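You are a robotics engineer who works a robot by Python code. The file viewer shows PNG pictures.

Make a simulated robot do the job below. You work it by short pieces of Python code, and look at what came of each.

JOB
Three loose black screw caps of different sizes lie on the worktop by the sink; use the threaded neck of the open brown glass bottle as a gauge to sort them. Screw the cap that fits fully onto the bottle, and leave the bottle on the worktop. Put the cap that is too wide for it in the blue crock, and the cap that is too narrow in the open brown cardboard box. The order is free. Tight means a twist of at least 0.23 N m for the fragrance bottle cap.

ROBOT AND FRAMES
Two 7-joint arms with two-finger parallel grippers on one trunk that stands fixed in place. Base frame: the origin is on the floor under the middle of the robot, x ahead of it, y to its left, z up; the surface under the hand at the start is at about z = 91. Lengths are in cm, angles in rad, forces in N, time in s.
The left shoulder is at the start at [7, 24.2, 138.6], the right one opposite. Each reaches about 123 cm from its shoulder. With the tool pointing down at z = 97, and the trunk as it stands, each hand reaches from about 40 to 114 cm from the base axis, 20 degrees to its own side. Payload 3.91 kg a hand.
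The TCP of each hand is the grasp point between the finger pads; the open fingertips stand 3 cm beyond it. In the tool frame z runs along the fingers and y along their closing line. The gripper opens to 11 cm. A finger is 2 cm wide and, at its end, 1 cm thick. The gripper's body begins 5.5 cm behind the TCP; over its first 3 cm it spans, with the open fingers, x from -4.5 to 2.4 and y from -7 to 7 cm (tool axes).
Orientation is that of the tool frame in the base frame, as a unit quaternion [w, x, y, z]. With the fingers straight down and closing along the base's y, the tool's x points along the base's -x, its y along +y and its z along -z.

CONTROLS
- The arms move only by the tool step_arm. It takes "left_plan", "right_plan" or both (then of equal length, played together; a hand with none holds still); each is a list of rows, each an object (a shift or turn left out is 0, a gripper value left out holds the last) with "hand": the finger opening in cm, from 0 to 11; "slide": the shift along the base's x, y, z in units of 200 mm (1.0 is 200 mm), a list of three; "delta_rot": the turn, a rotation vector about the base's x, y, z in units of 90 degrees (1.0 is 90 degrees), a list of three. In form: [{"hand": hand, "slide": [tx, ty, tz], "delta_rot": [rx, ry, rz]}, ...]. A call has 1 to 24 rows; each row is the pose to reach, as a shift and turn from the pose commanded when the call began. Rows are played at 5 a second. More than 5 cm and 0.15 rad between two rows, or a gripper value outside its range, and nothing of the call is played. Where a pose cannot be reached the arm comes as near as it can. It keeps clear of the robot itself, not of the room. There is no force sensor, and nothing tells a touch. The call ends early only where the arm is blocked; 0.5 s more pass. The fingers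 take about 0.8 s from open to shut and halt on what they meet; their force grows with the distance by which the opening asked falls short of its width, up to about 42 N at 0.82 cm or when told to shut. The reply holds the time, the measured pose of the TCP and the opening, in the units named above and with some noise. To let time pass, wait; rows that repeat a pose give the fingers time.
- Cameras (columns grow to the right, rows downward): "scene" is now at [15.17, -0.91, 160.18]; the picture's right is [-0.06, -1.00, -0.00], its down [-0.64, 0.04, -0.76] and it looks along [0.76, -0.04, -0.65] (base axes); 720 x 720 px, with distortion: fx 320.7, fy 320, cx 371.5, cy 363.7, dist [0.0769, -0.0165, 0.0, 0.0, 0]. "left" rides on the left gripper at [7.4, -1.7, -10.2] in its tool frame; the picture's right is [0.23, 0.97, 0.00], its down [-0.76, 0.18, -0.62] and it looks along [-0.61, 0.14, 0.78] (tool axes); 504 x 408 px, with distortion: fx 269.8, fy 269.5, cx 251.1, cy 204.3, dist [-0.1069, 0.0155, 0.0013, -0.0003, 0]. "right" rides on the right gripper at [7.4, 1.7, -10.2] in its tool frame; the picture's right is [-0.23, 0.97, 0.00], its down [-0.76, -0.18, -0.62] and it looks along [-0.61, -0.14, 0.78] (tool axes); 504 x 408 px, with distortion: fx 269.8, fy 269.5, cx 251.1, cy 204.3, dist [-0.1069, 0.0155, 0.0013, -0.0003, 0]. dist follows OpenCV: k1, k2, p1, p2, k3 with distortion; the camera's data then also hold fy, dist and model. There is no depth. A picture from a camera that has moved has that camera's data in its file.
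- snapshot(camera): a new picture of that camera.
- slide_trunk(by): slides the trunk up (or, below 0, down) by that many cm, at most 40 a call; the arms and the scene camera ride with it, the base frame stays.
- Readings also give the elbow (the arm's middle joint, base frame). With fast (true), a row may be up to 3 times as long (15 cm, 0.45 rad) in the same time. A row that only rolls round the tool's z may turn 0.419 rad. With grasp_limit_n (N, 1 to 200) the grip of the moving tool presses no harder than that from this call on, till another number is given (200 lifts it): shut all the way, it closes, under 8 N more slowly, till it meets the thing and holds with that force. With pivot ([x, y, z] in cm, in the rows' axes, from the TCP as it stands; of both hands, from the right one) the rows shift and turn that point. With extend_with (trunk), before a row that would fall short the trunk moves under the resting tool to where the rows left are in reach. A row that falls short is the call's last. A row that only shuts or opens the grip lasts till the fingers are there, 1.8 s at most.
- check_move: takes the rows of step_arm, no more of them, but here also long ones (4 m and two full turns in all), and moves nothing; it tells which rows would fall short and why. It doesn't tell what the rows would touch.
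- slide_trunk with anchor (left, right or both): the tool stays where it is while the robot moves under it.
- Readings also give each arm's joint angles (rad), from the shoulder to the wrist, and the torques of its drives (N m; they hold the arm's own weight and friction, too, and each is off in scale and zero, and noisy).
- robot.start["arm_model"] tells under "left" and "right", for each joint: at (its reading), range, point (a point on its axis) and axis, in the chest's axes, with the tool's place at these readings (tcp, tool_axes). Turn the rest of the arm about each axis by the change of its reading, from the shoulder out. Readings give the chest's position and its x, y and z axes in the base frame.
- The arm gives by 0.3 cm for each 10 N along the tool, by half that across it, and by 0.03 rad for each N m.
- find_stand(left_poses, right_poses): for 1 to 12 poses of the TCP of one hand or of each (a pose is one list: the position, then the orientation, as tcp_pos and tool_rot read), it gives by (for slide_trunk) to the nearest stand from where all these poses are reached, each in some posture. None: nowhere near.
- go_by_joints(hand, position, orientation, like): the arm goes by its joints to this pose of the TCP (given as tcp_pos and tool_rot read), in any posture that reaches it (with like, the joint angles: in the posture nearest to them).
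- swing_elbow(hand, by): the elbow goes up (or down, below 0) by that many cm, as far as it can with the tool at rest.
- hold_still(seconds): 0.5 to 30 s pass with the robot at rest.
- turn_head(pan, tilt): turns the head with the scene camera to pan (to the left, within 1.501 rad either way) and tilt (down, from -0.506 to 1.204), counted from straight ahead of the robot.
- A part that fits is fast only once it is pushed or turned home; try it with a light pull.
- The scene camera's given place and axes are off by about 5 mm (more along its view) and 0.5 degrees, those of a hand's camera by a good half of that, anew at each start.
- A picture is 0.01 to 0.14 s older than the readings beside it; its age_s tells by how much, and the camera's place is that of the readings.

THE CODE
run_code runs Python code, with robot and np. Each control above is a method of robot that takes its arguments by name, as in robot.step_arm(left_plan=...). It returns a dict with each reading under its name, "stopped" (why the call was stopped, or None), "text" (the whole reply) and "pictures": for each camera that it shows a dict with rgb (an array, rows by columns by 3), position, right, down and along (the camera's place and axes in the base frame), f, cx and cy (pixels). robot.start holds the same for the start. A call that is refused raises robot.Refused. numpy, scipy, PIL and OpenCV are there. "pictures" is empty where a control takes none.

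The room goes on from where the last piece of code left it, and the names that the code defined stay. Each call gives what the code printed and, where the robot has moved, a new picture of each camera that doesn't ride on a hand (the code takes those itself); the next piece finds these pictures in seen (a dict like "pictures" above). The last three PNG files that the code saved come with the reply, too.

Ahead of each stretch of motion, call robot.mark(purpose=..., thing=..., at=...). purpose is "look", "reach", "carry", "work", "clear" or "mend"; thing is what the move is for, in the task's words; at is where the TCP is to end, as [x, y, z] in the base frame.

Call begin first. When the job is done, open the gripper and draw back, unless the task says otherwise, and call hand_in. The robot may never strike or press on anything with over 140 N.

Request:
begin()

```text
The code runs in /workdir/runs/start0.
t: 0.0
left_tcp_pos: [72.8, 7.31, 126.09]
left_tool_rot: [-0.001, 0.0, 1.0, 0.0]
left_grip_width: 10.98
left_joint angles: [2.37, 0.337, -2.478, 1.892, -0.881, 0.925, -2.183]
left_joint torques: [46.71, -2.7, 15.6, -8.56, 0.4, -0.75, -0.15]
left_elbow: [45.11, 39.83, 173.69]
right_tcp_pos: [56.17, -30.89, 130.76]
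right_tool_rot: [0.0, 0.0, 1.0, 0.001]
right_grip_width: 11.01
right_joint angles: [1.281, 1.129, -0.958, 2.292, 1.702, -1.911, 1.147]
right_joint torques: [18.87, 8.53, 13.62, -1.97, -0.23, 0.0, -0.24]
right_elbow: [32.53, -71.73, 133.17]
trunk travel left (down, up): [-83.1, 10.9]
chest position: [1.21, -0.31, 138.37]
chest axes: [[1.0, 0.0, -0.0087], [0.0, 1.0, 0.0025], [0.0087, -0.0025, 1.0]]
head pan, tilt: [-0.059, 0.693]
at 0 s; pictures: scene
```

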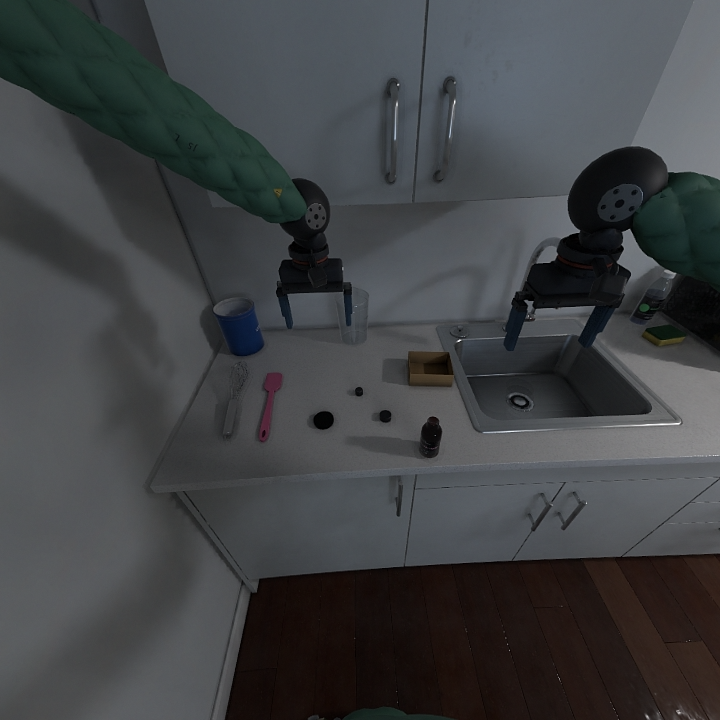

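```python
import cv2, pickle
from PIL import Image
print(robot.start.keys())
print(robot.start['arm_model'])
S=robot.start
for k,v in S['pictures'].items():
    print(k,{a:b for a,b in v.items() if a!='rgb'})
sc=robot.snapshot(camera='scene'); L=robot.snapshot(camera='left'); R=robot.snapshot(camera='right')
print(sc['text']); print(L['text']); print(R['text'])
sc0=sc['pictures']['scene']; L0=L['pictures']['left']; R0=R['pictures']['right']
def sv(p,name,box=None,k=1,g=1.0):
    im=p['rgb']
    if box: im=im[box[1]:box[3],box[0]:box[2]]
    im=(255*(im/255.)**g).astype(np.uint8)
    im=cv2.resize(im,None,fx=k,fy=k,interpolation=cv2.INTER_CUBIC)
    Image.fromarray(im).save(name)
sv(sc0,'a.png',(200,280,480,480),4,0.7)
sv(L0,'b.png',None,2,0.8); sv(R0,'c.png',None,2,0.8)
print({a:b for a,b in L0.items() if a!='rgb'})
```

```text
dict_keys(['stopped', 'text', 't', 'left_tcp_pos', 'left_tool_rot', 'left_grip_width', 'left_joint angles', 'left_joint torques', 'left_elbow', 'right_tcp_pos', 'right_tool_rot', 'right_grip_width', 'right_joint angles', 'right_joint torques', 'right_elbow', 'trunk travel left (down, up)', 'chest position', 'chest axes', 'head pan, tilt', 'pictures', 'arm_model'])
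{'left': {'at': [2.36998, 0.33667, -2.47819, 1.89141, -0.88052, 0.92537, -2.18271], 'range': [[-1.15192, 2.96706], [-0.40143, 2.56563], [-2.56563, 2.56563], [0.03491, 2.51327], [-2.86234, 2.86234], [-2.00713, 2.00713], [-3.00197, 3.00197]], 'point': [[5.79, 15.93, 0.09], [5.79, 24.59, 0.07], [16.38, 29.98, 11.12], [43.7, 40.39, 35.45], [54.31, 30.38, 27.95], [70.21, 8.07, 7.9], [70.3, 8.04, 2.4]], 'axis': [[0.0, -1.0, 0.0025], [-0.7228, 0.0017, 0.6911], [-0.6523, -0.3321, -0.6814], [0.2652, 0.7421, -0.6155], [-0.4683, 0.6572, 0.5906], [0.8188, 0.574, 0.0105], [-0.0164, 0.0051, 0.9999]], 'slides': [False, False, False, False, False, False, False], 'tcp': [70.52, 7.97, -11.1], 'tool_axes': [[-0.9999, 0.0006, -0.0164], [0.0006, 1.0, -0.0051], [0.0164, -0.0051, -0.9999]]}, 'right': {'at': [1.28055, 1.12888, -0.95888, 2.29179, 1.70239, -1.91131, 1.14633], 'range': [[-1.15192, 2.96706], [-0.40143, 2.56563], [-2.56563, 2.56563], [0.03491, 2.51327], [-2.86234, 2.86234], [-2.00713, 2.00713], [-3.00197, 3.00197]], 'point': [[5.79, -15.24, 0.16], [5.79, -23.91, 0.19], [12.46, -38.58, -1.71], [31.24, -71.51, -4.84], [40.63, -59.42, 1.05], [53.62, -30.21, 12.47], [53.71, -30.24, 6.97]], 'axis': [[0.0, -1.0, 0.0025], [-0.2779, -0.0024, -0.9606], [0.4108, -0.9042, -0.1166], [-0.2713, -0.2433, 0.9312], [0.3827, 0.8605, 0.3364], [0.9111, -0.4118, 0.0168], [0.0164, -0.0045, -0.9999]], 'slides': [False, False, False, False, False, False, False], 'tcp': [53.93, -30.3, -6.52], 'tool_axes': [[-0.9999, -0.0001, -0.0164], [0.0, 1.0, -0.0045], [0.0164, -0.0045, -0.9999]]}}
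scene {'position': array([ 15.17,  -0.91, 160.18]), 'right': array([-0.0585, -0.9983, -0.002 ]), 'down': array([-0.6442,  0.0392, -0.7639]), 'along': array([ 0.7626, -0.0434, -0.6454]), 'f': 320.7, 'cx': 371.5, 'cy': 363.7, 'fy': 320.0, 'dist': array([ 0.0769, -0.0165,  0.    ,  0.    ,  0.    ]), 'model': 'radial', 'age_s': 0.023}
right {'position': array([ 48.95, -29.25, 141.09]), 'right': array([2.274e-01, 9.738e-01, 5.000e-04]), 'down': array([ 0.7624, -0.1784,  0.622 ]), 'along': array([ 0.6058, -0.1411, -0.783 ]), 'f': 269.8, 'cx': 251.1, 'cy': 204.3, 'fy': 269.5, 'dist': array([-0.1069,  0.0155,  0.0013, -0.0003,  0.    ]), 'model': 'radial', 'age_s': 0.036}
left {'position': array([ 65.24,   5.43, 136.34]), 'right': array([-0.2266,  0.974 , -0.0011]), 'down': array([0.762 , 0.1779, 0.6227]), 'along': array([ 0.6067,  0.1403, -0.7825]), 'f': 269.8, 'cx': 251.1, 'cy': 204.3, 'fy': 269.5, 'dist': array([-0.1069,  0.0155,  0.0013, -0.0003,  0.    ]), 'model': 'radial', 'age_s': 0.04}
taken
taken
taken
{'position': array([ 65.24,   5.43, 136.34]), 'right': array([-0.2266,  0.974 , -0.0011]), 'down': array([0.762 , 0.1779, 0.6227]), 'along': array([ 0.6067,  0.1403, -0.7825]), 'f': 269.8, 'cx': 251.1, 'cy': 204.3, 'fy': 269.5, 'dist': array([-0.1069,  0.0155,  0.0013, -0.0003,  0.    ]), 'model': 'radial', 'age_s': 0.04}
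at 0 s; pictures: a.png, b.png, c.png
```

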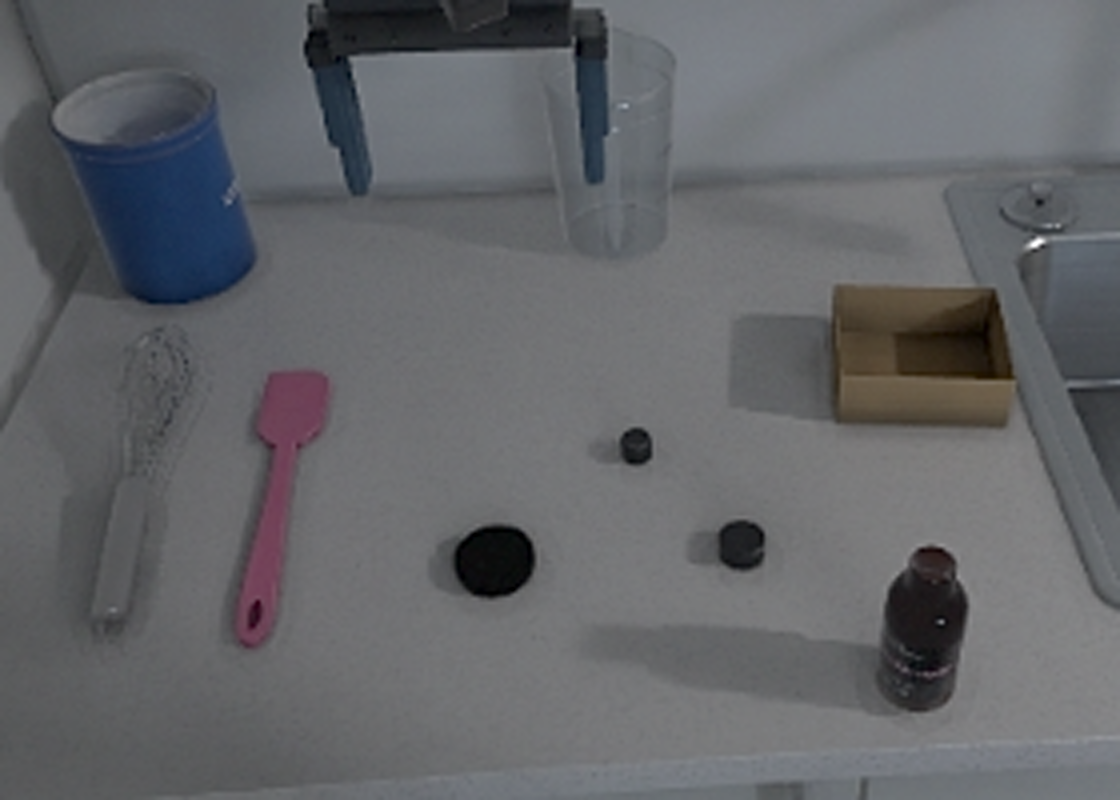

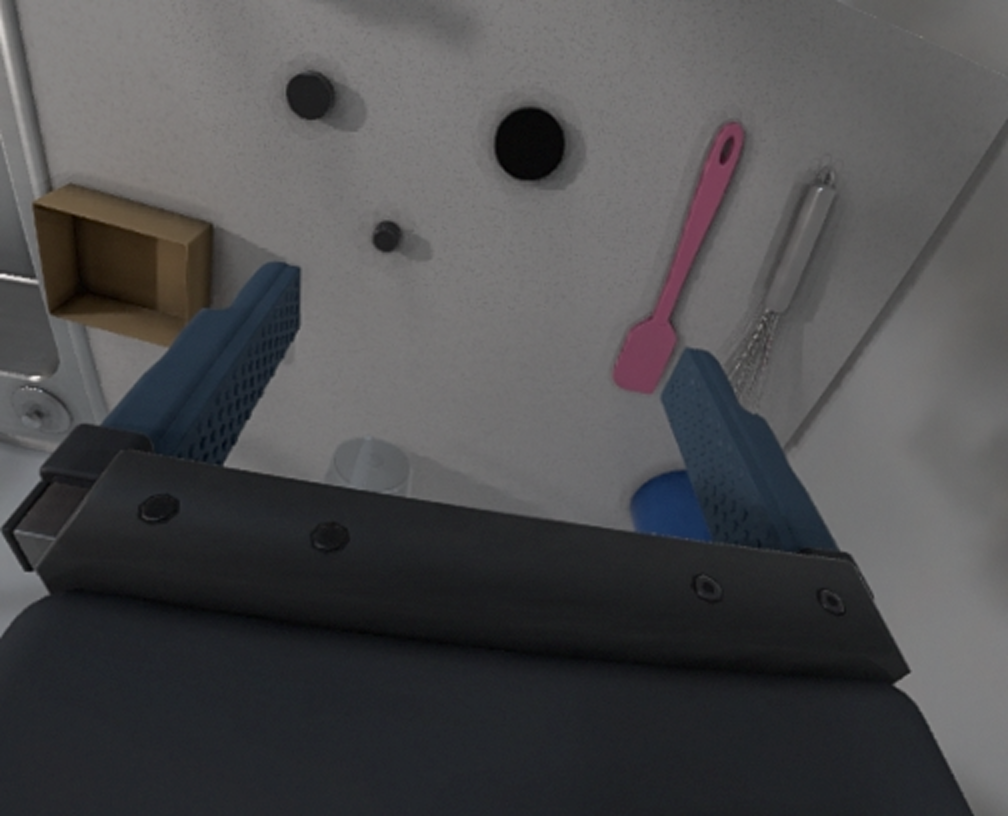

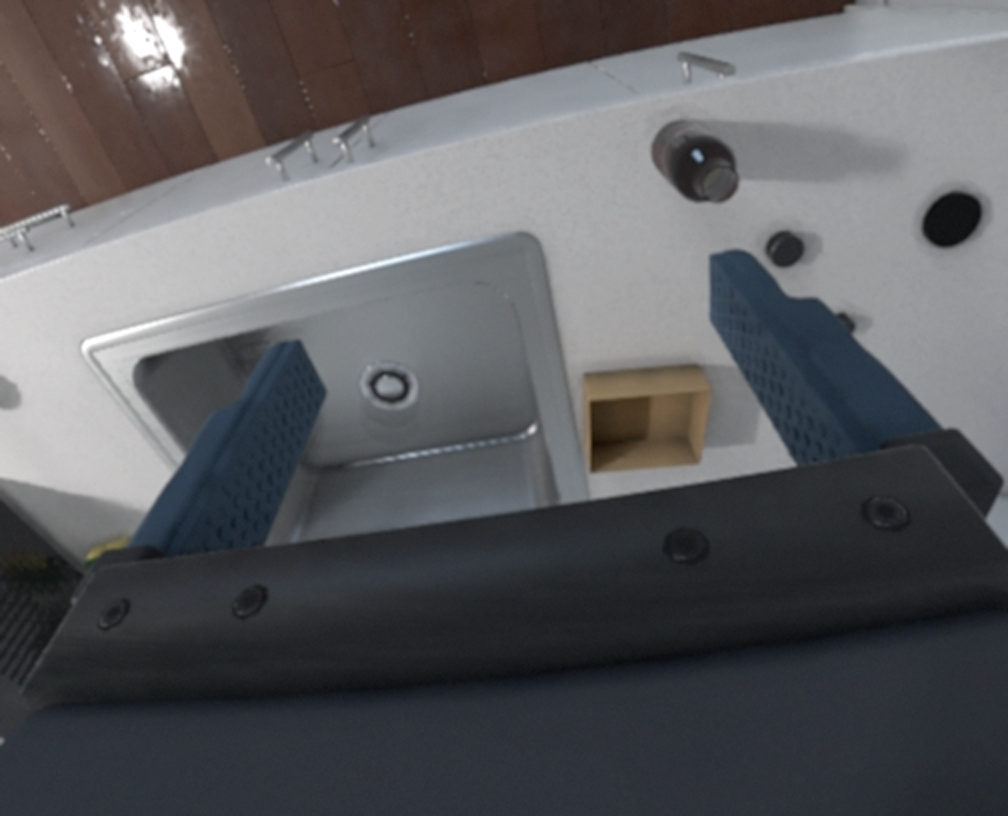

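```python
from scipy.spatial.transform import Rotation as Rot
from scipy.optimize import least_squares
def K(p): return np.array([[p['f'],0,p['cx']],[0,p['fy'],p['cy']],[0,0,1.]])
def RM(p):
    M=np.array([p['right'],p['down'],p['along']],float)
    u,s,vt=np.linalg.svd(M); return u@vt
def ray(p,u,v):
    n=cv2.undistortPointsIter(np.array([[[u,v]]],float),K(p),np.array(p['dist'],float),None,None,(3,50,1e-9))[0,0]
    d=RM(p).T@np.array([n[0],n[1],1]); return d/np.linalg.norm(d)
def proj(p,X):
    X=np.atleast_2d(np.array(X,float)); c=(X-p['position'])@RM(p).T
    return cv2.projectPoints(c,np.zeros(3),np.zeros(3),K(p),np.array(p['dist'],float))[0][:,0]
def onz(p,u,v,z):
    d=ray(p,u,v); return p['position']+d*(z-p['position'][2])/d[2]
def tri(obs):
    A=np.zeros((3,3));b=np.zeros(3)
    for p,u,v in obs:
        d=ray(p,u,v);M=np.eye(3)-np.outer(d,d);A+=M;b+=M@p['position']
    X=np.linalg.solve(A,b)
    return X.round(2),[np.round(proj(p,X)[0]-[u,v],1) for p,u,v in obs]
def avg(cam,n=6):
    ps=[robot.snapshot(camera=cam)['pictures'][cam] for i in range(n)]
    p=dict(ps[0]); p['rgb']=np.mean([q['rgb'] for q in ps],0)
    for k in ['position','right','down','along']: p[k]=np.mean([q[k] for q in ps],0)
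    return p
sc0=avg('scene');L0=avg('left');R0=avg('right')
def crop(p,cx,cy,h,k=12,g=0.6,hy=None):
    hy=hy or h
    x0=int(cx-h);y0=int(cy-hy)
    M=np.array([[k,0,-x0*k+(k-1)/2],[0,k,-y0*k+(k-1)/2]],float)
    im=cv2.warpAffine(p['rgb'].astype(np.float32),M,(2*h*k,2*hy*k),flags=cv2.INTER_CUBIC)
    im=(255*(np.clip(im,0,255)/255.)**g).astype(np.uint8)
    for x in range(x0,x0+2*h):
        if x%10==0:
            X=int((x-x0)*k+k/2);cv2.line(im,(X,0),(X,8),(255,255,0),1);cv2.putText(im,str(x),(X-12,20),0,0.4,(255,255,0))
    for y in range(y0,y0+2*hy):
        if y%10==0:
            Y=int((y-y0)*k+k/2);cv2.line(im,(0,Y),(8,Y),(255,255,0),1);cv2.putText(im,str(y),(10,Y+4),0,0.4,(255,255,0))
    return im
Image.fromarray(crop(sc0,378,422,72,9,hy=45)).save('a.png')
Image.fromarray(crop(L0,215,80,80,8,hy=55)).save('b.png')
Image.fromarray(crop(R0,410,112,90,7,hy=62)).save('c.png')
```

```text
at 0 s; pictures: a.png, b.png, c.png
```

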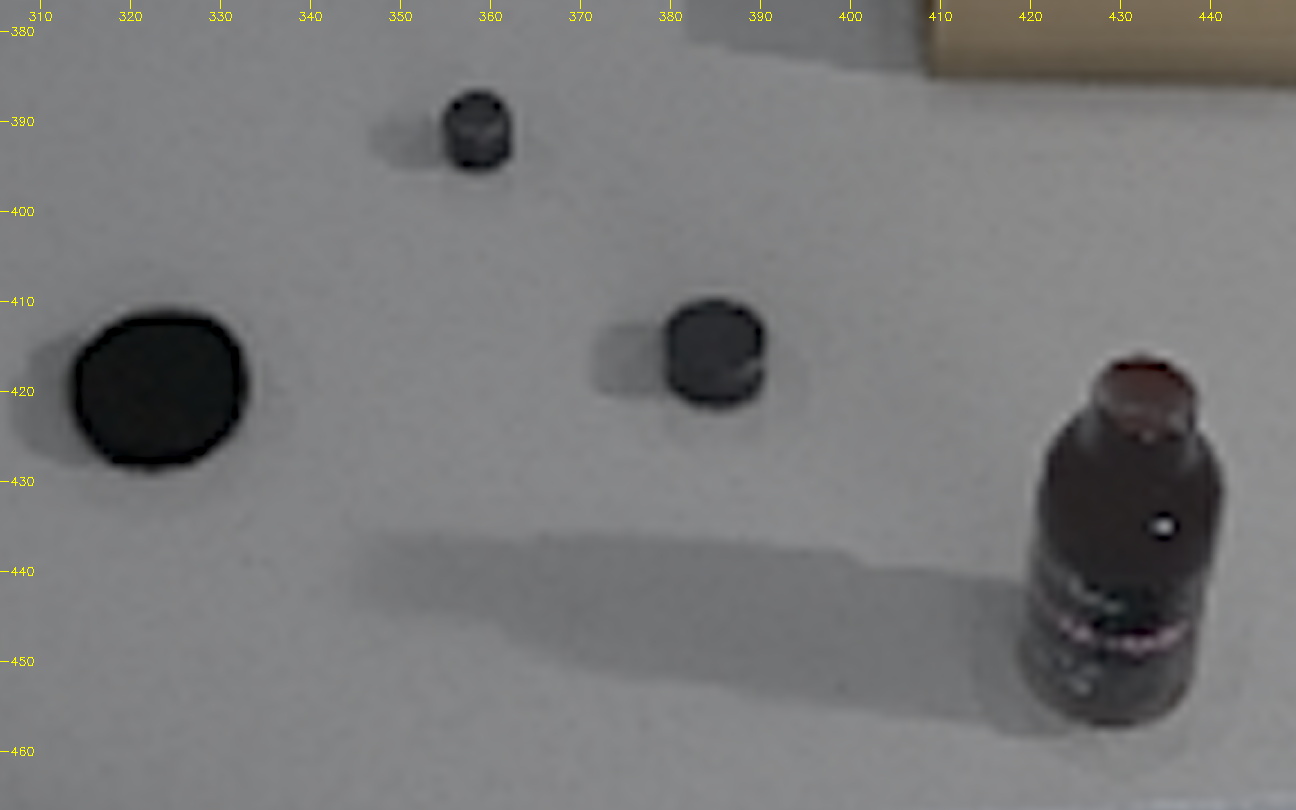

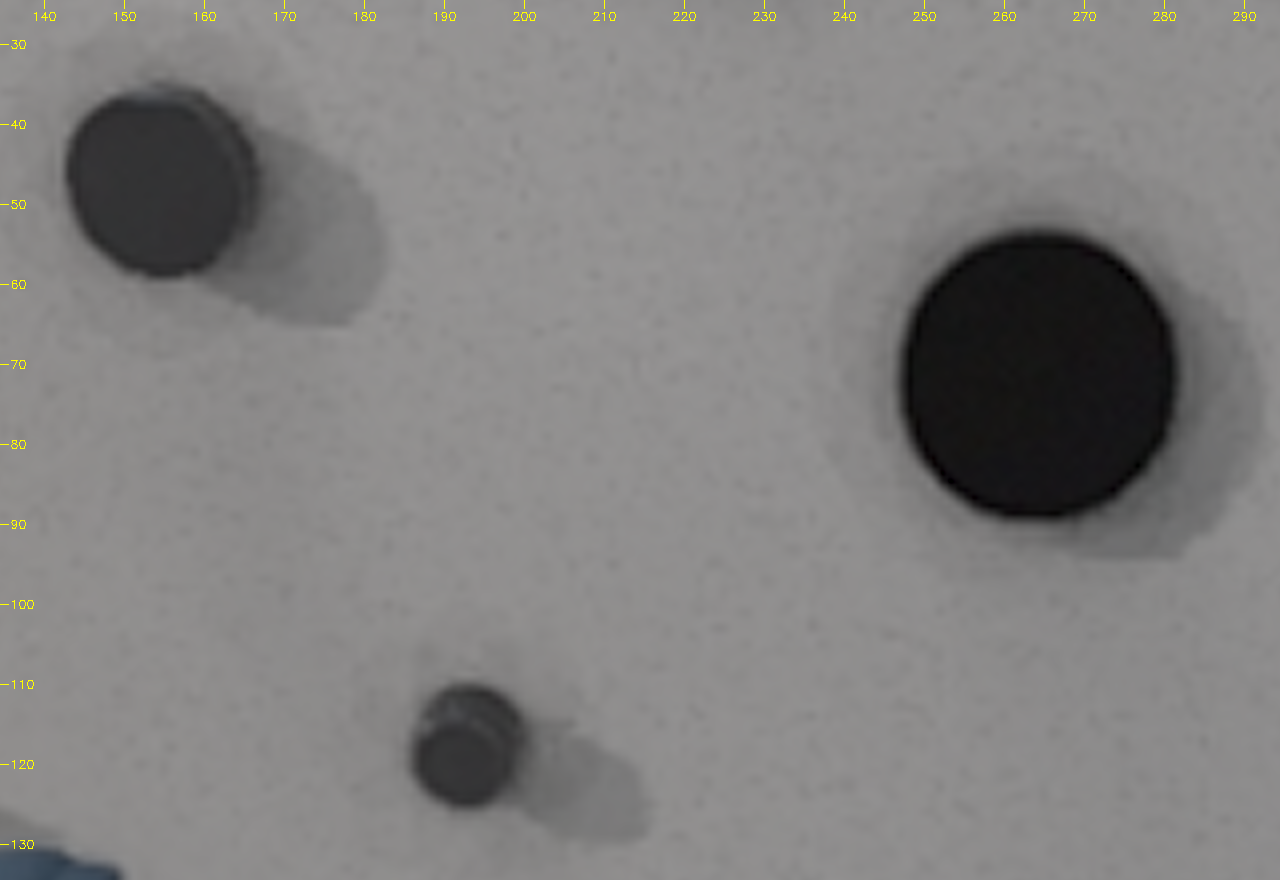

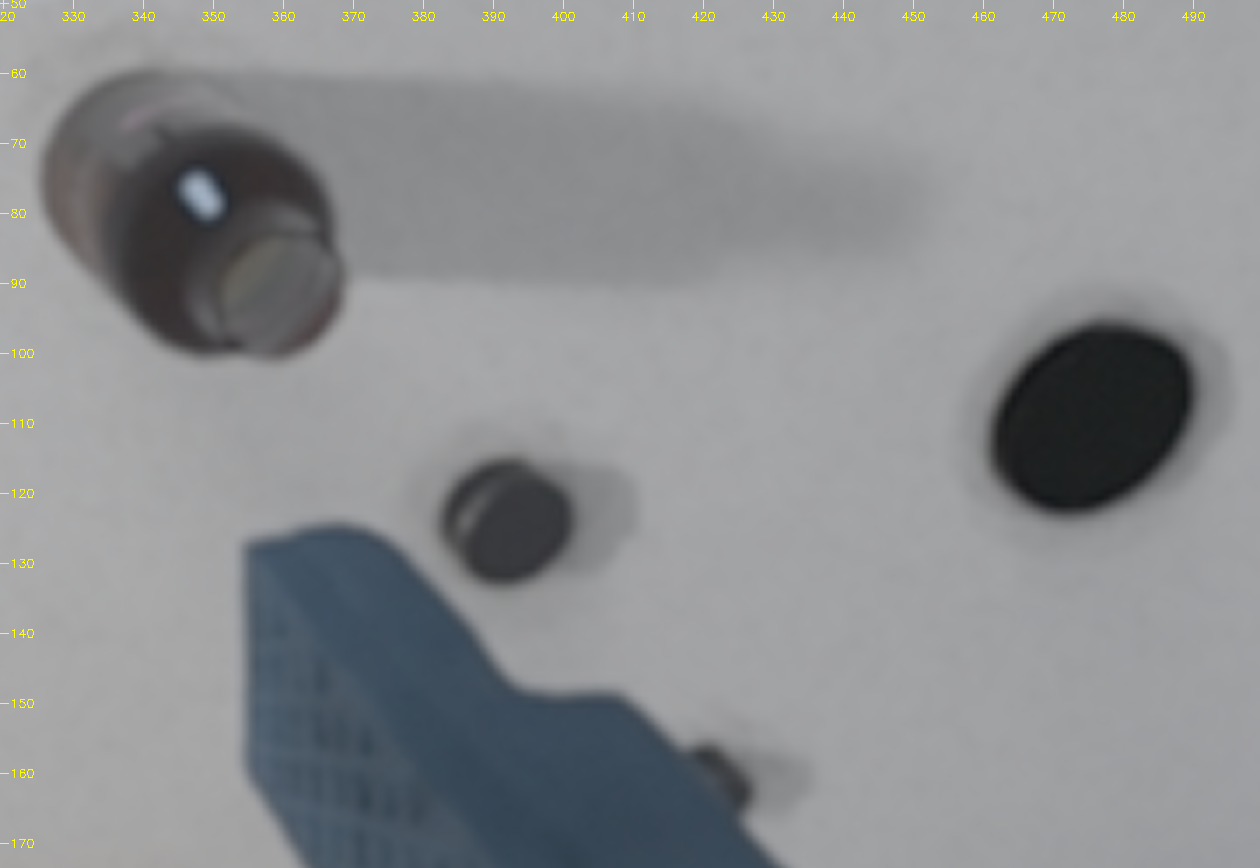

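```python
print('mid',tri([(sc0,385,415.8),(L0,154.7,47),(R0,392.2,124.1)]))
print('big',tri([(sc0,323.3,419.8),(L0,264.3,71.3),(R0,475.6,109.2)]))
print('small',tri([(sc0,358.6,391),(L0,192.9,117.6)]))
print('mouth',tri([(sc0,432.6,420.3),(R0,359.8,91.8)]))
print('mid LR',tri([(L0,154.7,47),(R0,392.2,124.1)]))
print('big LR',tri([(L0,264.3,71.3),(R0,475.6,109.2)]))
def size(p,a,b,z): return np.linalg.norm(onz(p,*a,z)-onz(p,*b,z))
print('mid d',size(sc0,(379.3,415),(390.7,415),92.5), size(L0,(142.8,46),(164.3,48),93), size(L0,(153,36.3),(154,59.3),93))
print('big d',size(sc0,(313.4,419),(333,419),92.5), size(L0,(247,71),(281.7,71),92.5))
print('small d',size(sc0,(354.7,391),(362.5,391),92.5), size(L0,(186,120),(198.5,120),93))
for z in (100,101,102):
  print('neck',z,onz(sc0,432.6,420.3,z),size(sc0,(426.9,420.3),(438.4,420.3),z),onz(R0,359.8,91.8,z))
print('body',size(sc0,(420.6,431),(441.3,431),98),size(sc0,(418.8,449),(438.5,450),91), onz(sc0,428.7,457.3,91))
for n,uv in dict(edgeL=(150,488),edgeM=(430,468),edgeR=(700,457),backL=(222,333),back=(400,325),boxfl=(409,385.5),boxfr=(452,386),crockfront=(245,355),crockr=(264,345),crockl=(228,348),glassf=(355,344),glassr=(367,338),sinkc=(475,431)).items():
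    print(n,onz(sc0,*uv,91).round(1))
Image.fromarray(crop(sc0,245,330,45,10)).save('a.png')
Image.fromarray(crop(sc0,430,370,35,12)).save('b.png')
Image.fromarray(crop(R0,325,210,45,10)).save('c.png')
```

```text
mid (array([73.41, -7.42, 92.33]), [array([-1.8, -1.2]), array([-0.8, -1.7]), array([-2.1, -0.4])])
big (array([73.32,  9.35, 92.24]), [array([-1.4, -1.8]), array([ 0.1, -1.8]), array([-2.4, -0.8])])
small (array([83.83, -0.74, 91.41]), [array([-0.5,  0.2]), array([-1. ,  0.1])])
mouth (array([ 61.87, -17.17, 103.51]), [array([-0.9, -1.2]), array([-1.6, -1.7])])
mid LR (array([73.49, -7.16, 92.64]), [array([ 0.2, -0.4]), array([-0.1,  0.4])])
big LR (array([73.38,  9.39, 92.84]), [array([ 0.4, -0.6]), array([-0.3,  0.5])])
mid d 3.126322408581081 3.169233128811803 3.159146661507637
big d 5.292505996520884 5.280484793173044
small d 2.3152013030183505 2.1000456698579284
neck 100 [ 64.3958545  -18.32170639 100.        ] 2.7386616698036694 [ 63.37898202 -15.80842599 100.        ]
neck 101 [ 63.57787753 -18.03237926 101.        ] 2.6931538321532242 [ 63.02782646 -16.13555118 101.        ]
neck 102 [ 62.75990055 -17.74305214 102.        ] 2.6476459945027826 [ 62.67667089 -16.46267637 102.        ]
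body 4.931657687549581 4.913655197450089 [ 60.27772064 -17.54576113  91.        ]
edgeL [56.9 46.3 91. ]
edgeM [ 57.4 -17.3  91. ]
edgeR [ 57.9 -81.3  91. ]
backL [117.9  48.8  91. ]
back [119.6 -18.   91. ]
boxfl [ 85.8 -16.5  91. ]
boxfr [ 84.8 -29.6  91. ]
crockfront [104.2  37.3  91. ]
crockr [109.6  32.1  91. ]
crockl [108.5  44.1  91. ]
glassf [108.3  -0.3  91. ]
glassr [111.7  -4.8  91. ]
sinkc [ 67.6 -31.3  91. ]
at 0 s; pictures: a.png, b.png, c.png
```

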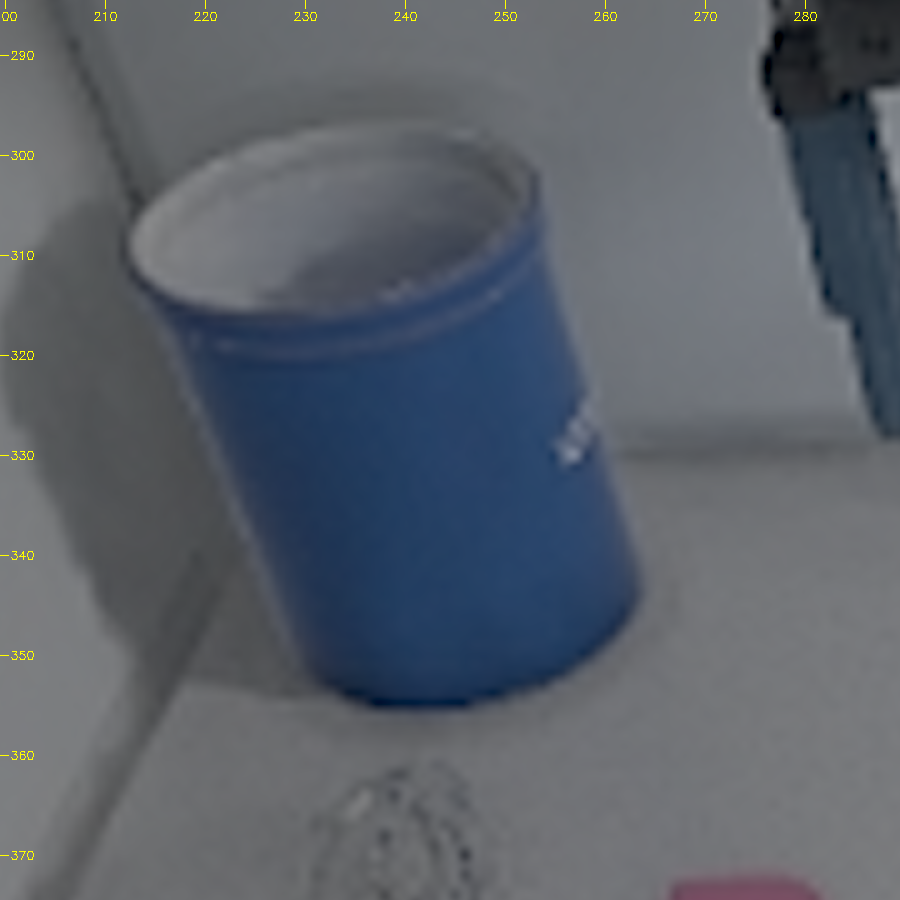

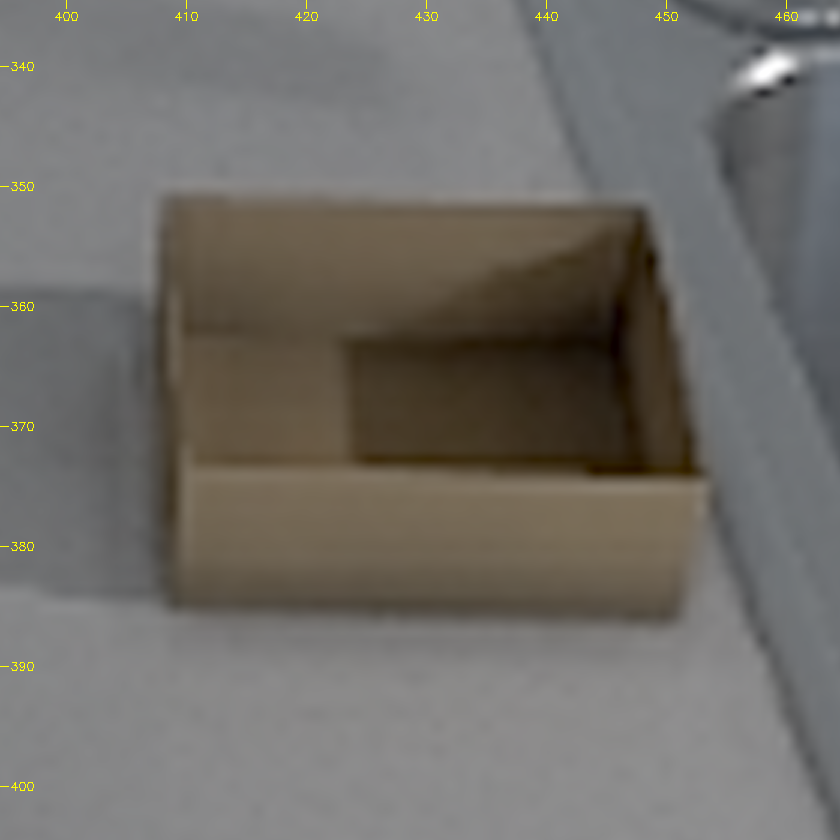

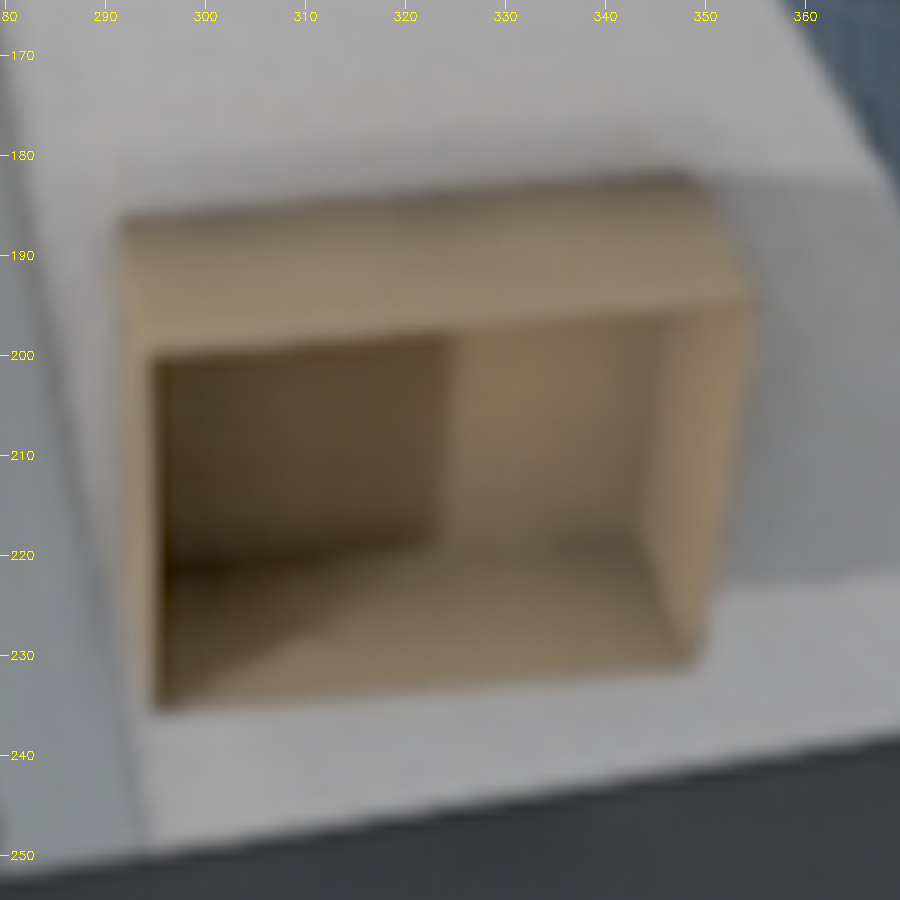

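```python
AM=S['arm_model']
def q2R(q): return Rot.from_quat([q[1],q[2],q[3],q[0]])
def R2q(R):
    q=R.as_quat(); return [float(q[3]),float(q[0]),float(q[1]),float(q[2])]
def fk(h,q,st=S):
    m=AM[h]; Rr=np.eye(3); t=np.zeros(3); pts=[]
    for i in range(7):
        a=np.array(m['axis'][i]);a/=np.linalg.norm(a); p=np.array(m['point'][i])
        pts.append(Rr@p+t)
        Ri=Rot.from_rotvec(a*(q[i]-m['at'][i])).as_matrix()
        t=Rr@(p-Ri@p)+t; Rr=Rr@Ri
    C=np.array(st['chest axes']).T; c=np.array(st['chest position'])
    return C@(Rr@np.array(m['tcp'])+t)+c, C@Rr@np.array(m['tool_axes']).T, np.array([C@p+c for p in pts])
for h in ('left','right'):
    p,Rm,pts=fk(h,S[h+'_joint angles']);print(p,Rm.round(3),pts.round(1))
# crock fit
def cylfit(obs_top,obs_bot,x0,z0=91.3):
    th=np.linspace(0,2*np.pi,720)
    def res(x):
        out=[]
        for obs,z,r in ((obs_top,x[2],x[3]),(obs_bot,z0,x[4])):
            for p,u,v in obs:
                X=onz(p,u,v,z); out.append(np.hypot(X[0]-x[0],X[1]-x[1])-r)
        return out
    s=least_squares(res,x0);return s.x.round(2),np.round(s.fun,2)
print(cylfit([(sc0,212.4,309),(sc0,217,314.5),(sc0,228,316.3),(sc0,240,314.7),(sc0,250,308.7),(sc0,253.7,303),(sc0,248,297.7),(sc0,238,296.6),(sc0,225,299.3),(sc0,216,304)],
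 [(sc0,231,352.7),(sc0,241,355.3),(sc0,252,353.5),(sc0,260,349),(sc0,263.6,344),(L0,315.5,252),(L0,321,242),(L0,331,237),(L0,341,235.5)],[110,38,107,6,6]))
for n,o in dict(fl=[(sc0,409.5,373.3),(R0,355,194),(L0,95,121.5)],fr=[(sc0,453.3,374.3),(R0,294,200),(L0,17,102)],br=[(sc0,448.3,351.8),(R0,294.5,236),(L0,25,157)],bl=[(sc0,408,351),(R0,349.5,231.5)],flb=[(sc0,408.5,385.2),(R0,348.5,181.7),(L0,106,112)],frb=[(sc0,451,386),(R0,291.3,186),(L0,36,92.5)]).items():
    print(n,tri(o))
for x in (84,86,88,90):
    d=ray(sc0,300,205); print(x, sc0['position']+d*(x-15.17)/d[0])
sv(sc0,'a.png',(120,0,480,360),3,0.7)
```

```text
[ 71.61378433   7.68606672 126.67129524] [[-1.     0.001  0.008]
 [ 0.001  1.    -0.003]
 [-0.008 -0.003 -1.   ]] [[  7.   15.6 138.4]
 [  7.   24.3 138.5]
 [ 17.7  29.6 149.4]
 [ 45.2  40.  173.5]
 [ 55.8  30.  165.9]
 [ 71.5   7.7 145.7]
 [ 71.5   7.7 140.2]]
[ 55.09151461 -30.59525002 131.36182222] [[-1.     0.001  0.009]
 [ 0.001  1.    -0.002]
 [-0.009 -0.002 -1.   ]] [[  7.  -15.6 138.4]
 [  7.  -24.2 138.4]
 [ 13.7 -38.9 136.5]
 [ 32.4 -71.8 133.1]
 [ 41.8 -59.7 138.9]
 [ 54.9 -30.6 150.4]
 [ 55.  -30.6 144.9]]
(array([109.74,  38.17, 106.78,   6.16,   5.88]), array([ 0.05,  0.  ,  0.03,  0.19, -0.31,  0.01,  0.16,  0.13, -0.15,
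       -0.12,  0.05,  0.18,  0.27,  0.18,  0.13, -0.17,  0.  , -0.21,
       -0.43]))
fl (array([ 85.68, -15.74,  96.22]), [array([-1.7, -0.1]), array([-1.1, -0.7]), array([-2.4,  0.2])])
fr (array([ 84.62, -28.59,  96.06]), [array([-1.9,  0. ]), array([-1.5, -0.1]), array([-2. , -0.3])])
br (array([ 95.1 , -29.75,  96.22]), [array([-1.3,  0.2]), array([-0.9, -0.4]), array([-1.7,  0.5])])
bl (array([ 95.38, -17.09,  97.31]), [array([-0.2, -0.7]), array([-0.4, -0.9])])
flb (array([ 85.72, -15.84,  91.51]), [array([-1.5, -0.7]), array([-1.4, -0.7]), array([-1.3, -0.5])])
frb (array([ 84.53, -28.57,  91.2 ]), [array([-2.1,  0.3]), array([-1.4,  0.4]), array([-2.1, -0.6])])
84 [ 84.           8.9313124  142.86964154]
86 [ 86.           9.21727237 142.36665277]
88 [ 88.           9.50323234 141.863664  ]
90 [ 90.           9.78919231 141.36067524]
at 0 s; pictures: a.png
```

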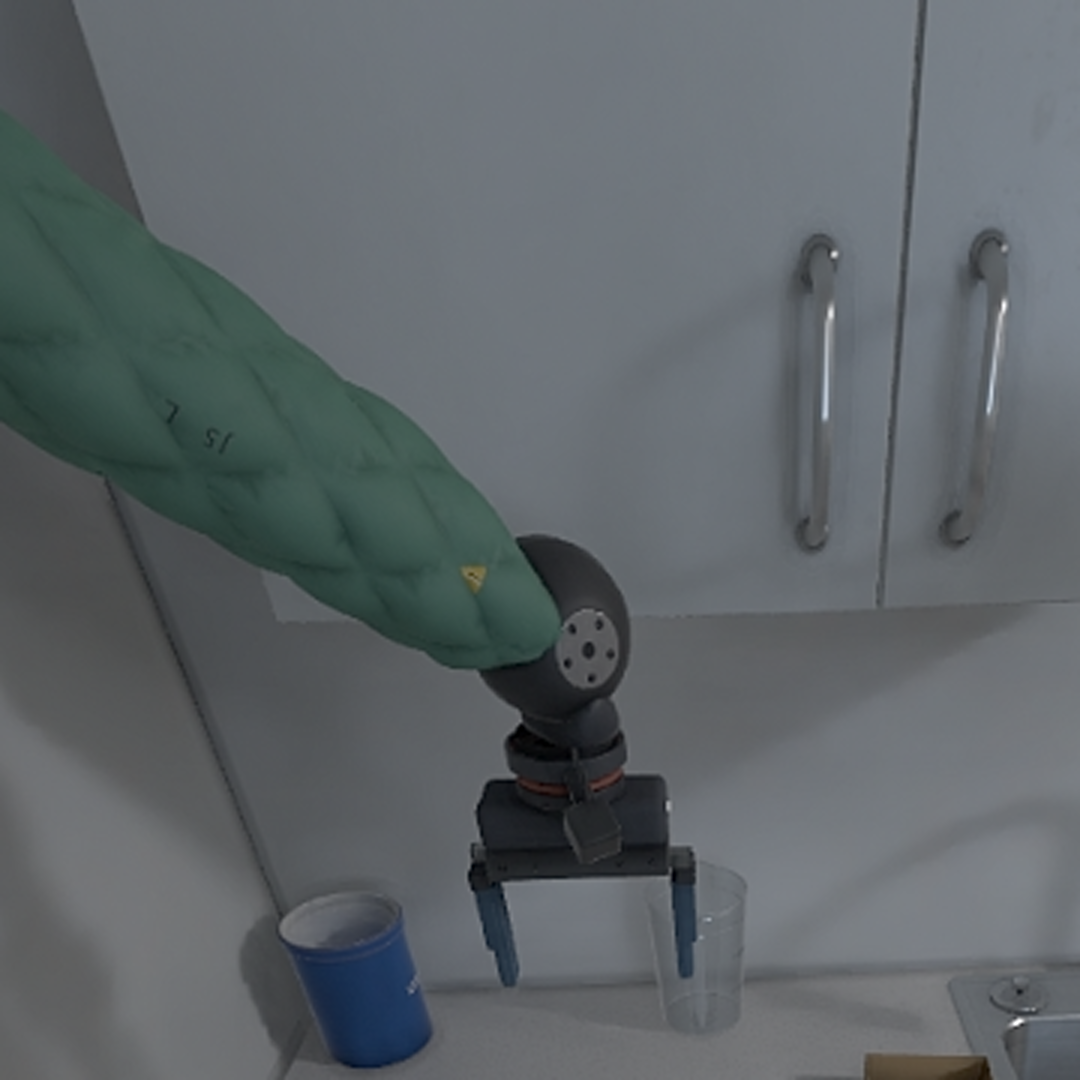

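```python
for uv in [(250,592),(240,640),(226,715),(400,567),(620,557)]: print(uv,onz(sc0,*uv,0).round(1))
print('wall L cam',[onz(L0,*uv,91.3).round(1) for uv in [(500,42),(450,130),(395,225),(420,0)]])
print('cab corner',[ (sc0['position']+ray(sc0,212,207)*(x-15.17)/ray(sc0,212,207)[0]).round(1) for x in (80,84,88)])
sv(sc0,'a.png',(60,300,360,720),2.5,0.6)
def Rz(a): return Rot.from_rotvec([0,0,a])
RD=Rot.from_matrix(np.array([[-1,0,0],[0,1,0],[0,0,-1.]]).T)
def Rhor(phi,tilt=0):
    z=np.array([np.cos(phi)*np.cos(tilt),np.sin(phi)*np.cos(tilt),-np.sin(tilt)]); y=np.array([np.sin(phi),-np.cos(phi),0]); x=np.cross(y,z)
    return Rot.from_matrix(np.array([x,y,z]).T)
CMD={'left':(np.array(S['left_tcp_pos']),RD),'right':(np.array(S['right_tcp_pos']),RD)}
def rows(h,poses,hands=None):
    p0,R0_=CMD[h]; out=[]
    for i,(p,Rr) in enumerate(poses):
        r={'slide':[float(v) for v in (np.array(p)-p0)/20],'delta_rot':[float(v) for v in (Rr*R0_.inv()).as_rotvec()/(np.pi/2)]}
        if hands is not None and hands[i] is not None: r['hand']=float(hands[i])
        out.append(r)
    return out
for phi in (0,30,45,60,90):
    ph=np.radians(phi); b=np.array([62.3,-17,97.5]); d=np.array([np.cos(ph),np.sin(ph),0])
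    r=robot.check_move(right_plan=rows('right',[(b-9*d+[0,0,3],Rhor(ph)),(b,Rhor(ph))]))
    print(phi,r['text'])
print({k:v for k,v in r.items() if k!='pictures'})
```

```text
(250, 592) [62.1 46.7  0. ]
(240, 640) [47.5 46.7  0. ]
(226, 715) [29.3 46.2  0. ]
(400, 567) [ 66.6 -16.   -0. ]
(620, 557) [  67.  -112.4    0. ]
wall L cam [array([59. , 44.4, 91.3]), array([74.6, 45.4, 91.3]), array([98.5, 47.8, 91.3]), array([58.3, 28.5, 91.3])]
cab corner [array([ 80. ,  23.9, 143.5]), array([ 84. ,  25.4, 142.5]), array([ 88. ,  26.9, 141.5])]
0 right hand would fall short: row 1, 2 (row 1: the arm would meet the robot's body; short by 0.9 cm and 0.087 rad; another posture of the arm reaches the last pose; with extend_with the robot looks for a place from which the rows are in reach)
30 every row is in reach
45 every row is in reach
60 every row is in reach
90 every row is in reach
{'stopped': None, 'text': 'every row is in reach', 'every row is in reach': ''}
at 0 s; pictures: scene, a.png
```

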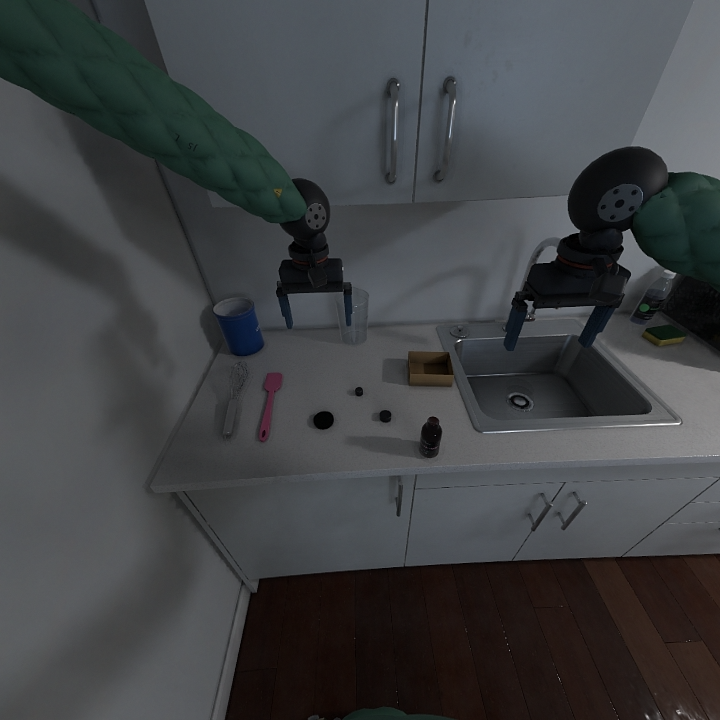

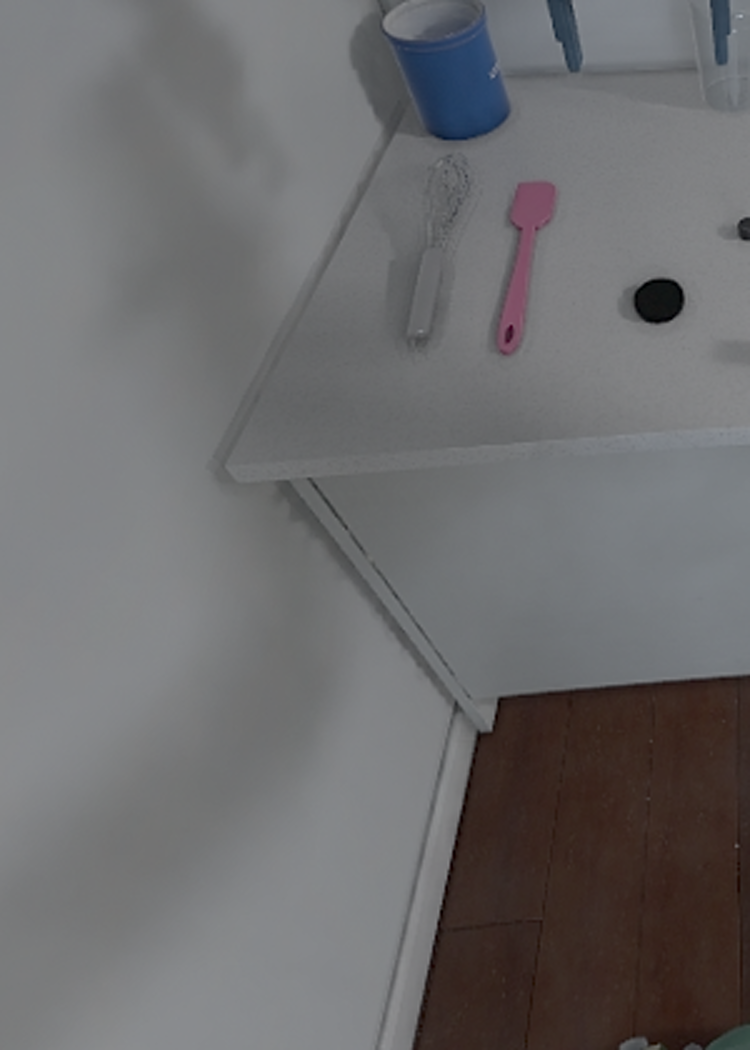

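```python
def jac(h,q,st):
    p,Rm,_=fk(h,q,st);J=np.zeros((6,7))
    for i in range(7):
        q2=np.array(q,float);q2[i]+=1e-5;p2,R2,_=fk(h,q2,st)
        J[:3,i]=(p2-p)/1e-5/100;J[3:,i]=Rot.from_matrix(R2@Rm.T).as_rotvec()/1e-5
    return J
def simulate(h,poses,st,show=4):
    q=np.array(st[h+'_joint angles'],float); p,Rm,_=fk(h,q,st); off=np.array(st[h+'_tcp_pos'])-p
    for k,(P,Rr) in enumerate(poses):
        for it in range(8):
            p,Rm,pts=fk(h,q,st)
            e=np.r_[(P-off-p)/100,(Rr*Rot.from_matrix(Rm).inv()).as_rotvec()]
            J=jac(h,q,st); q+=J.T@np.linalg.solve(J@J.T+1e-5*np.eye(6),e)
        if k%show==show-1 or k==len(poses)-1: print(k,np.round(P,1),q.round(2),'elb',pts[3].round(0),'wr',pts[5].round(0))
    return q
def sm(s): return s*s*(3-2*s)
def line(p0,p1,y0,y1,n):
    return [(np.array(p0)+(np.array(p1)-np.array(p0))*s, Rz(y0+(y1-y0)*s)*RD) for s in np.arange(1,n+1)/n]
pl=line(S['left_tcp_pos'],[73.5,-7.2,103],0,2.6,20)+line([73.5,-7.2,103],[73.5,-7.2,94.6],2.6,3.1,6)+line([73.5,-7.2,94.6],[62.3,-17,109],3.1,4.7,12)+line([62.3,-17,106],[62.3,-17,106],4.7,-1,12)
simulate('left',pl,S)
from scipy.spatial.transform import Slerp
def sl(p0,R0_,p1,R1,n):
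    sp=Slerp([0,1],Rot.concatenate([R0_,R1]))
    return [(np.array(p0)+(np.array(p1)-np.array(p0))*s, sp(s)) for s in np.arange(1,n+1)/n]
for phi in (45,60,75):
    ph=np.radians(phi); d=np.array([np.cos(ph),np.sin(ph),0]);b=np.array([62.3,-17,98])
    print(phi,(Rhor(ph)*RD.inv()).magnitude())
    simulate('right',sl(S['right_tcp_pos'],RD,b-10*d+[0,0,2],Rhor(ph),20)+[(b,Rhor(ph))],S)
```

```text
3 [ 72.9   4.4 121.5] [ 2.36  0.2  -2.57  1.87 -0.77  0.79 -1.71] elb [ 47.  33. 174.] wr [ 72.   5. 141.]
7 [ 73.1   1.5 116.9] [ 2.34  0.05 -2.66  1.85 -0.63  0.67 -1.26] elb [ 48.  25. 174.] wr [ 72.   2. 136.]
11 [ 73.2  -1.4 112.2] [ 2.31 -0.1  -2.74  1.81 -0.43  0.56 -0.86] elb [ 49.  17. 172.] wr [ 72.  -1. 132.]
15 [ 73.4  -4.3 107.6] [ 2.27 -0.24 -2.81  1.76 -0.21  0.5  -0.48] elb [ 49.  10. 169.] wr [ 72.  -4. 127.]
19 [ 73.5  -7.2 103. ] [ 2.22 -0.37 -2.89  1.71  0.02  0.46 -0.11] elb [ 49.   4. 166.] wr [ 72.  -7. 123.]
23 [73.5 -7.2 97.4] [ 2.13 -0.43 -2.96  1.67  0.16  0.41  0.11] elb [ 50.   1. 161.] wr [ 72.  -7. 117.]
27 [71.6 -8.8 97. ] [ 2.15 -0.52 -2.99  1.69  0.37  0.41  0.41] elb [ 48.  -3. 161.] wr [ 70.  -8. 117.]
31 [ 67.9 -12.1 101.8] [ 2.3  -0.64 -2.97  1.77  0.62  0.47  0.8 ] elb [ 41.  -8. 164.] wr [ 67. -12. 121.]
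35 [ 64.2 -15.4 106.6] [ 2.48 -0.77 -2.93  1.83  0.84  0.58  1.23] elb [ 33. -14. 166.] wr [ 63. -15. 126.]
39 [ 62.3 -17.  106. ] [ 2.47 -0.69 -2.83  1.84  0.63  0.49  0.74] elb [ 35. -11. 168.] wr [ 61. -17. 126.]
43 [ 62.3 -17.  106. ] [ 2.34 -0.43 -2.66  1.84 -0.19  0.42 -0.48] elb [ 44.   0. 170.] wr [ 61. -17. 126.]
47 [ 62.3 -17.  106. ] [ 2.15 -0.16 -2.44  1.84 -0.96  0.62 -1.79] elb [ 53.  13. 165.] wr [ 61. -17. 126.]
49 [ 62.3 -17.  106. ] [ 2.03 -0.04 -2.31  1.84 -1.18  0.78 -2.61] elb [ 56.  19. 160.] wr [ 61. -17. 126.]
45 2.5935642459694805
3 [ 56.  -29.5 124.6] [ 1.09  1.24 -0.93  2.27  1.84 -1.54  1.37] elb [ 26. -74. 131.] wr [ 56. -36. 143.]
7 [ 55.8 -28.2 118.5] [ 0.89  1.35 -0.94  2.26  1.97 -1.09  1.48] elb [ 20. -76. 131.] wr [ 55. -41. 133.]
11 [ 55.6 -26.8 112.3] [ 0.67  1.41 -0.99  2.27  2.19 -0.6   1.46] elb [ 16. -77. 131.] wr [ 51. -43. 122.]
15 [ 55.4 -25.4 106.2] [ 0.24  1.35 -0.79  2.26  2.83 -0.23  0.97] elb [ 13. -76. 125.] wr [ 46. -42. 111.]
19 [ 55.2 -24.1 100. ] [-0.27  0.97 -0.34  2.24  3.12 -0.1   0.74] elb [  2. -68. 107.] wr [ 41. -37. 101.]
20 [ 62.3 -17.   98. ] [ 0.02  0.86 -0.59  2.12  3.08 -0.    0.75] elb [ 11. -64. 102.] wr [ 48. -30.  99.]
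60 2.4188584057763776
3 [ 56.4 -29.8 124.6] [ 1.11  1.21 -0.94  2.24  1.86 -1.6   1.34] elb [ 27. -74. 131.] wr [ 58. -36. 143.]
7 [ 56.6 -28.8 118.5] [ 0.92  1.3  -0.95  2.2   2.02 -1.23  1.43] elb [ 22. -76. 130.] wr [ 58. -41. 133.]
11 [ 56.8 -27.8 112.3] [ 0.71  1.35 -0.97  2.18  2.25 -0.84  1.4 ] elb [ 18. -76. 129.] wr [ 56. -44. 122.]
15 [ 57.1 -26.7 106.2] [ 0.45  1.34 -0.93  2.15  2.69 -0.53  1.16] elb [ 16. -76. 125.] wr [ 52. -44. 111.]
19 [ 57.3 -25.7 100. ] [ 0.03  1.17 -0.64  2.12  3.19 -0.37  0.8 ] elb [ 11. -73. 115.] wr [ 47. -42. 101.]
20 [ 62.3 -17.   98. ] [ 0.26  1.   -0.85  2.05  3.06 -0.25  0.9 ] elb [ 17. -68. 109.] wr [ 52. -33.  99.]
75 2.2515894312114524
3 [ 56.9 -30.  124.6] [ 1.12  1.19 -0.95  2.21  1.87 -1.66  1.31] elb [ 29. -73. 130.] wr [ 59. -35. 143.]
7 [ 57.6 -29.2 118.5] [ 0.95  1.25 -0.96  2.14  2.05 -1.37  1.39] elb [ 25. -75. 128.] wr [ 61. -40. 134.]
11 [ 58.3 -28.4 112.3] [ 0.77  1.28 -0.97  2.08  2.27 -1.07  1.38] elb [ 21. -75. 127.] wr [ 60. -44. 123.]
15 [ 59.  -27.5 106.2] [ 0.56  1.27 -0.96  2.03  2.59 -0.82  1.26] elb [ 19. -75. 123.] wr [ 58. -46. 111.]
19 [ 59.7 -26.7 100. ] [ 0.3   1.18 -0.86  1.98  2.98 -0.66  1.07] elb [ 16. -73. 117.] wr [ 54. -45. 101.]
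20 [ 62.3 -17.   98. ] [ 0.41  1.02 -0.96  1.96  2.85 -0.52  1.16] elb [ 21. -69. 111.] wr [ 56. -35.  99.]
at 0 s; pictures: none, as the robot has not moved
```

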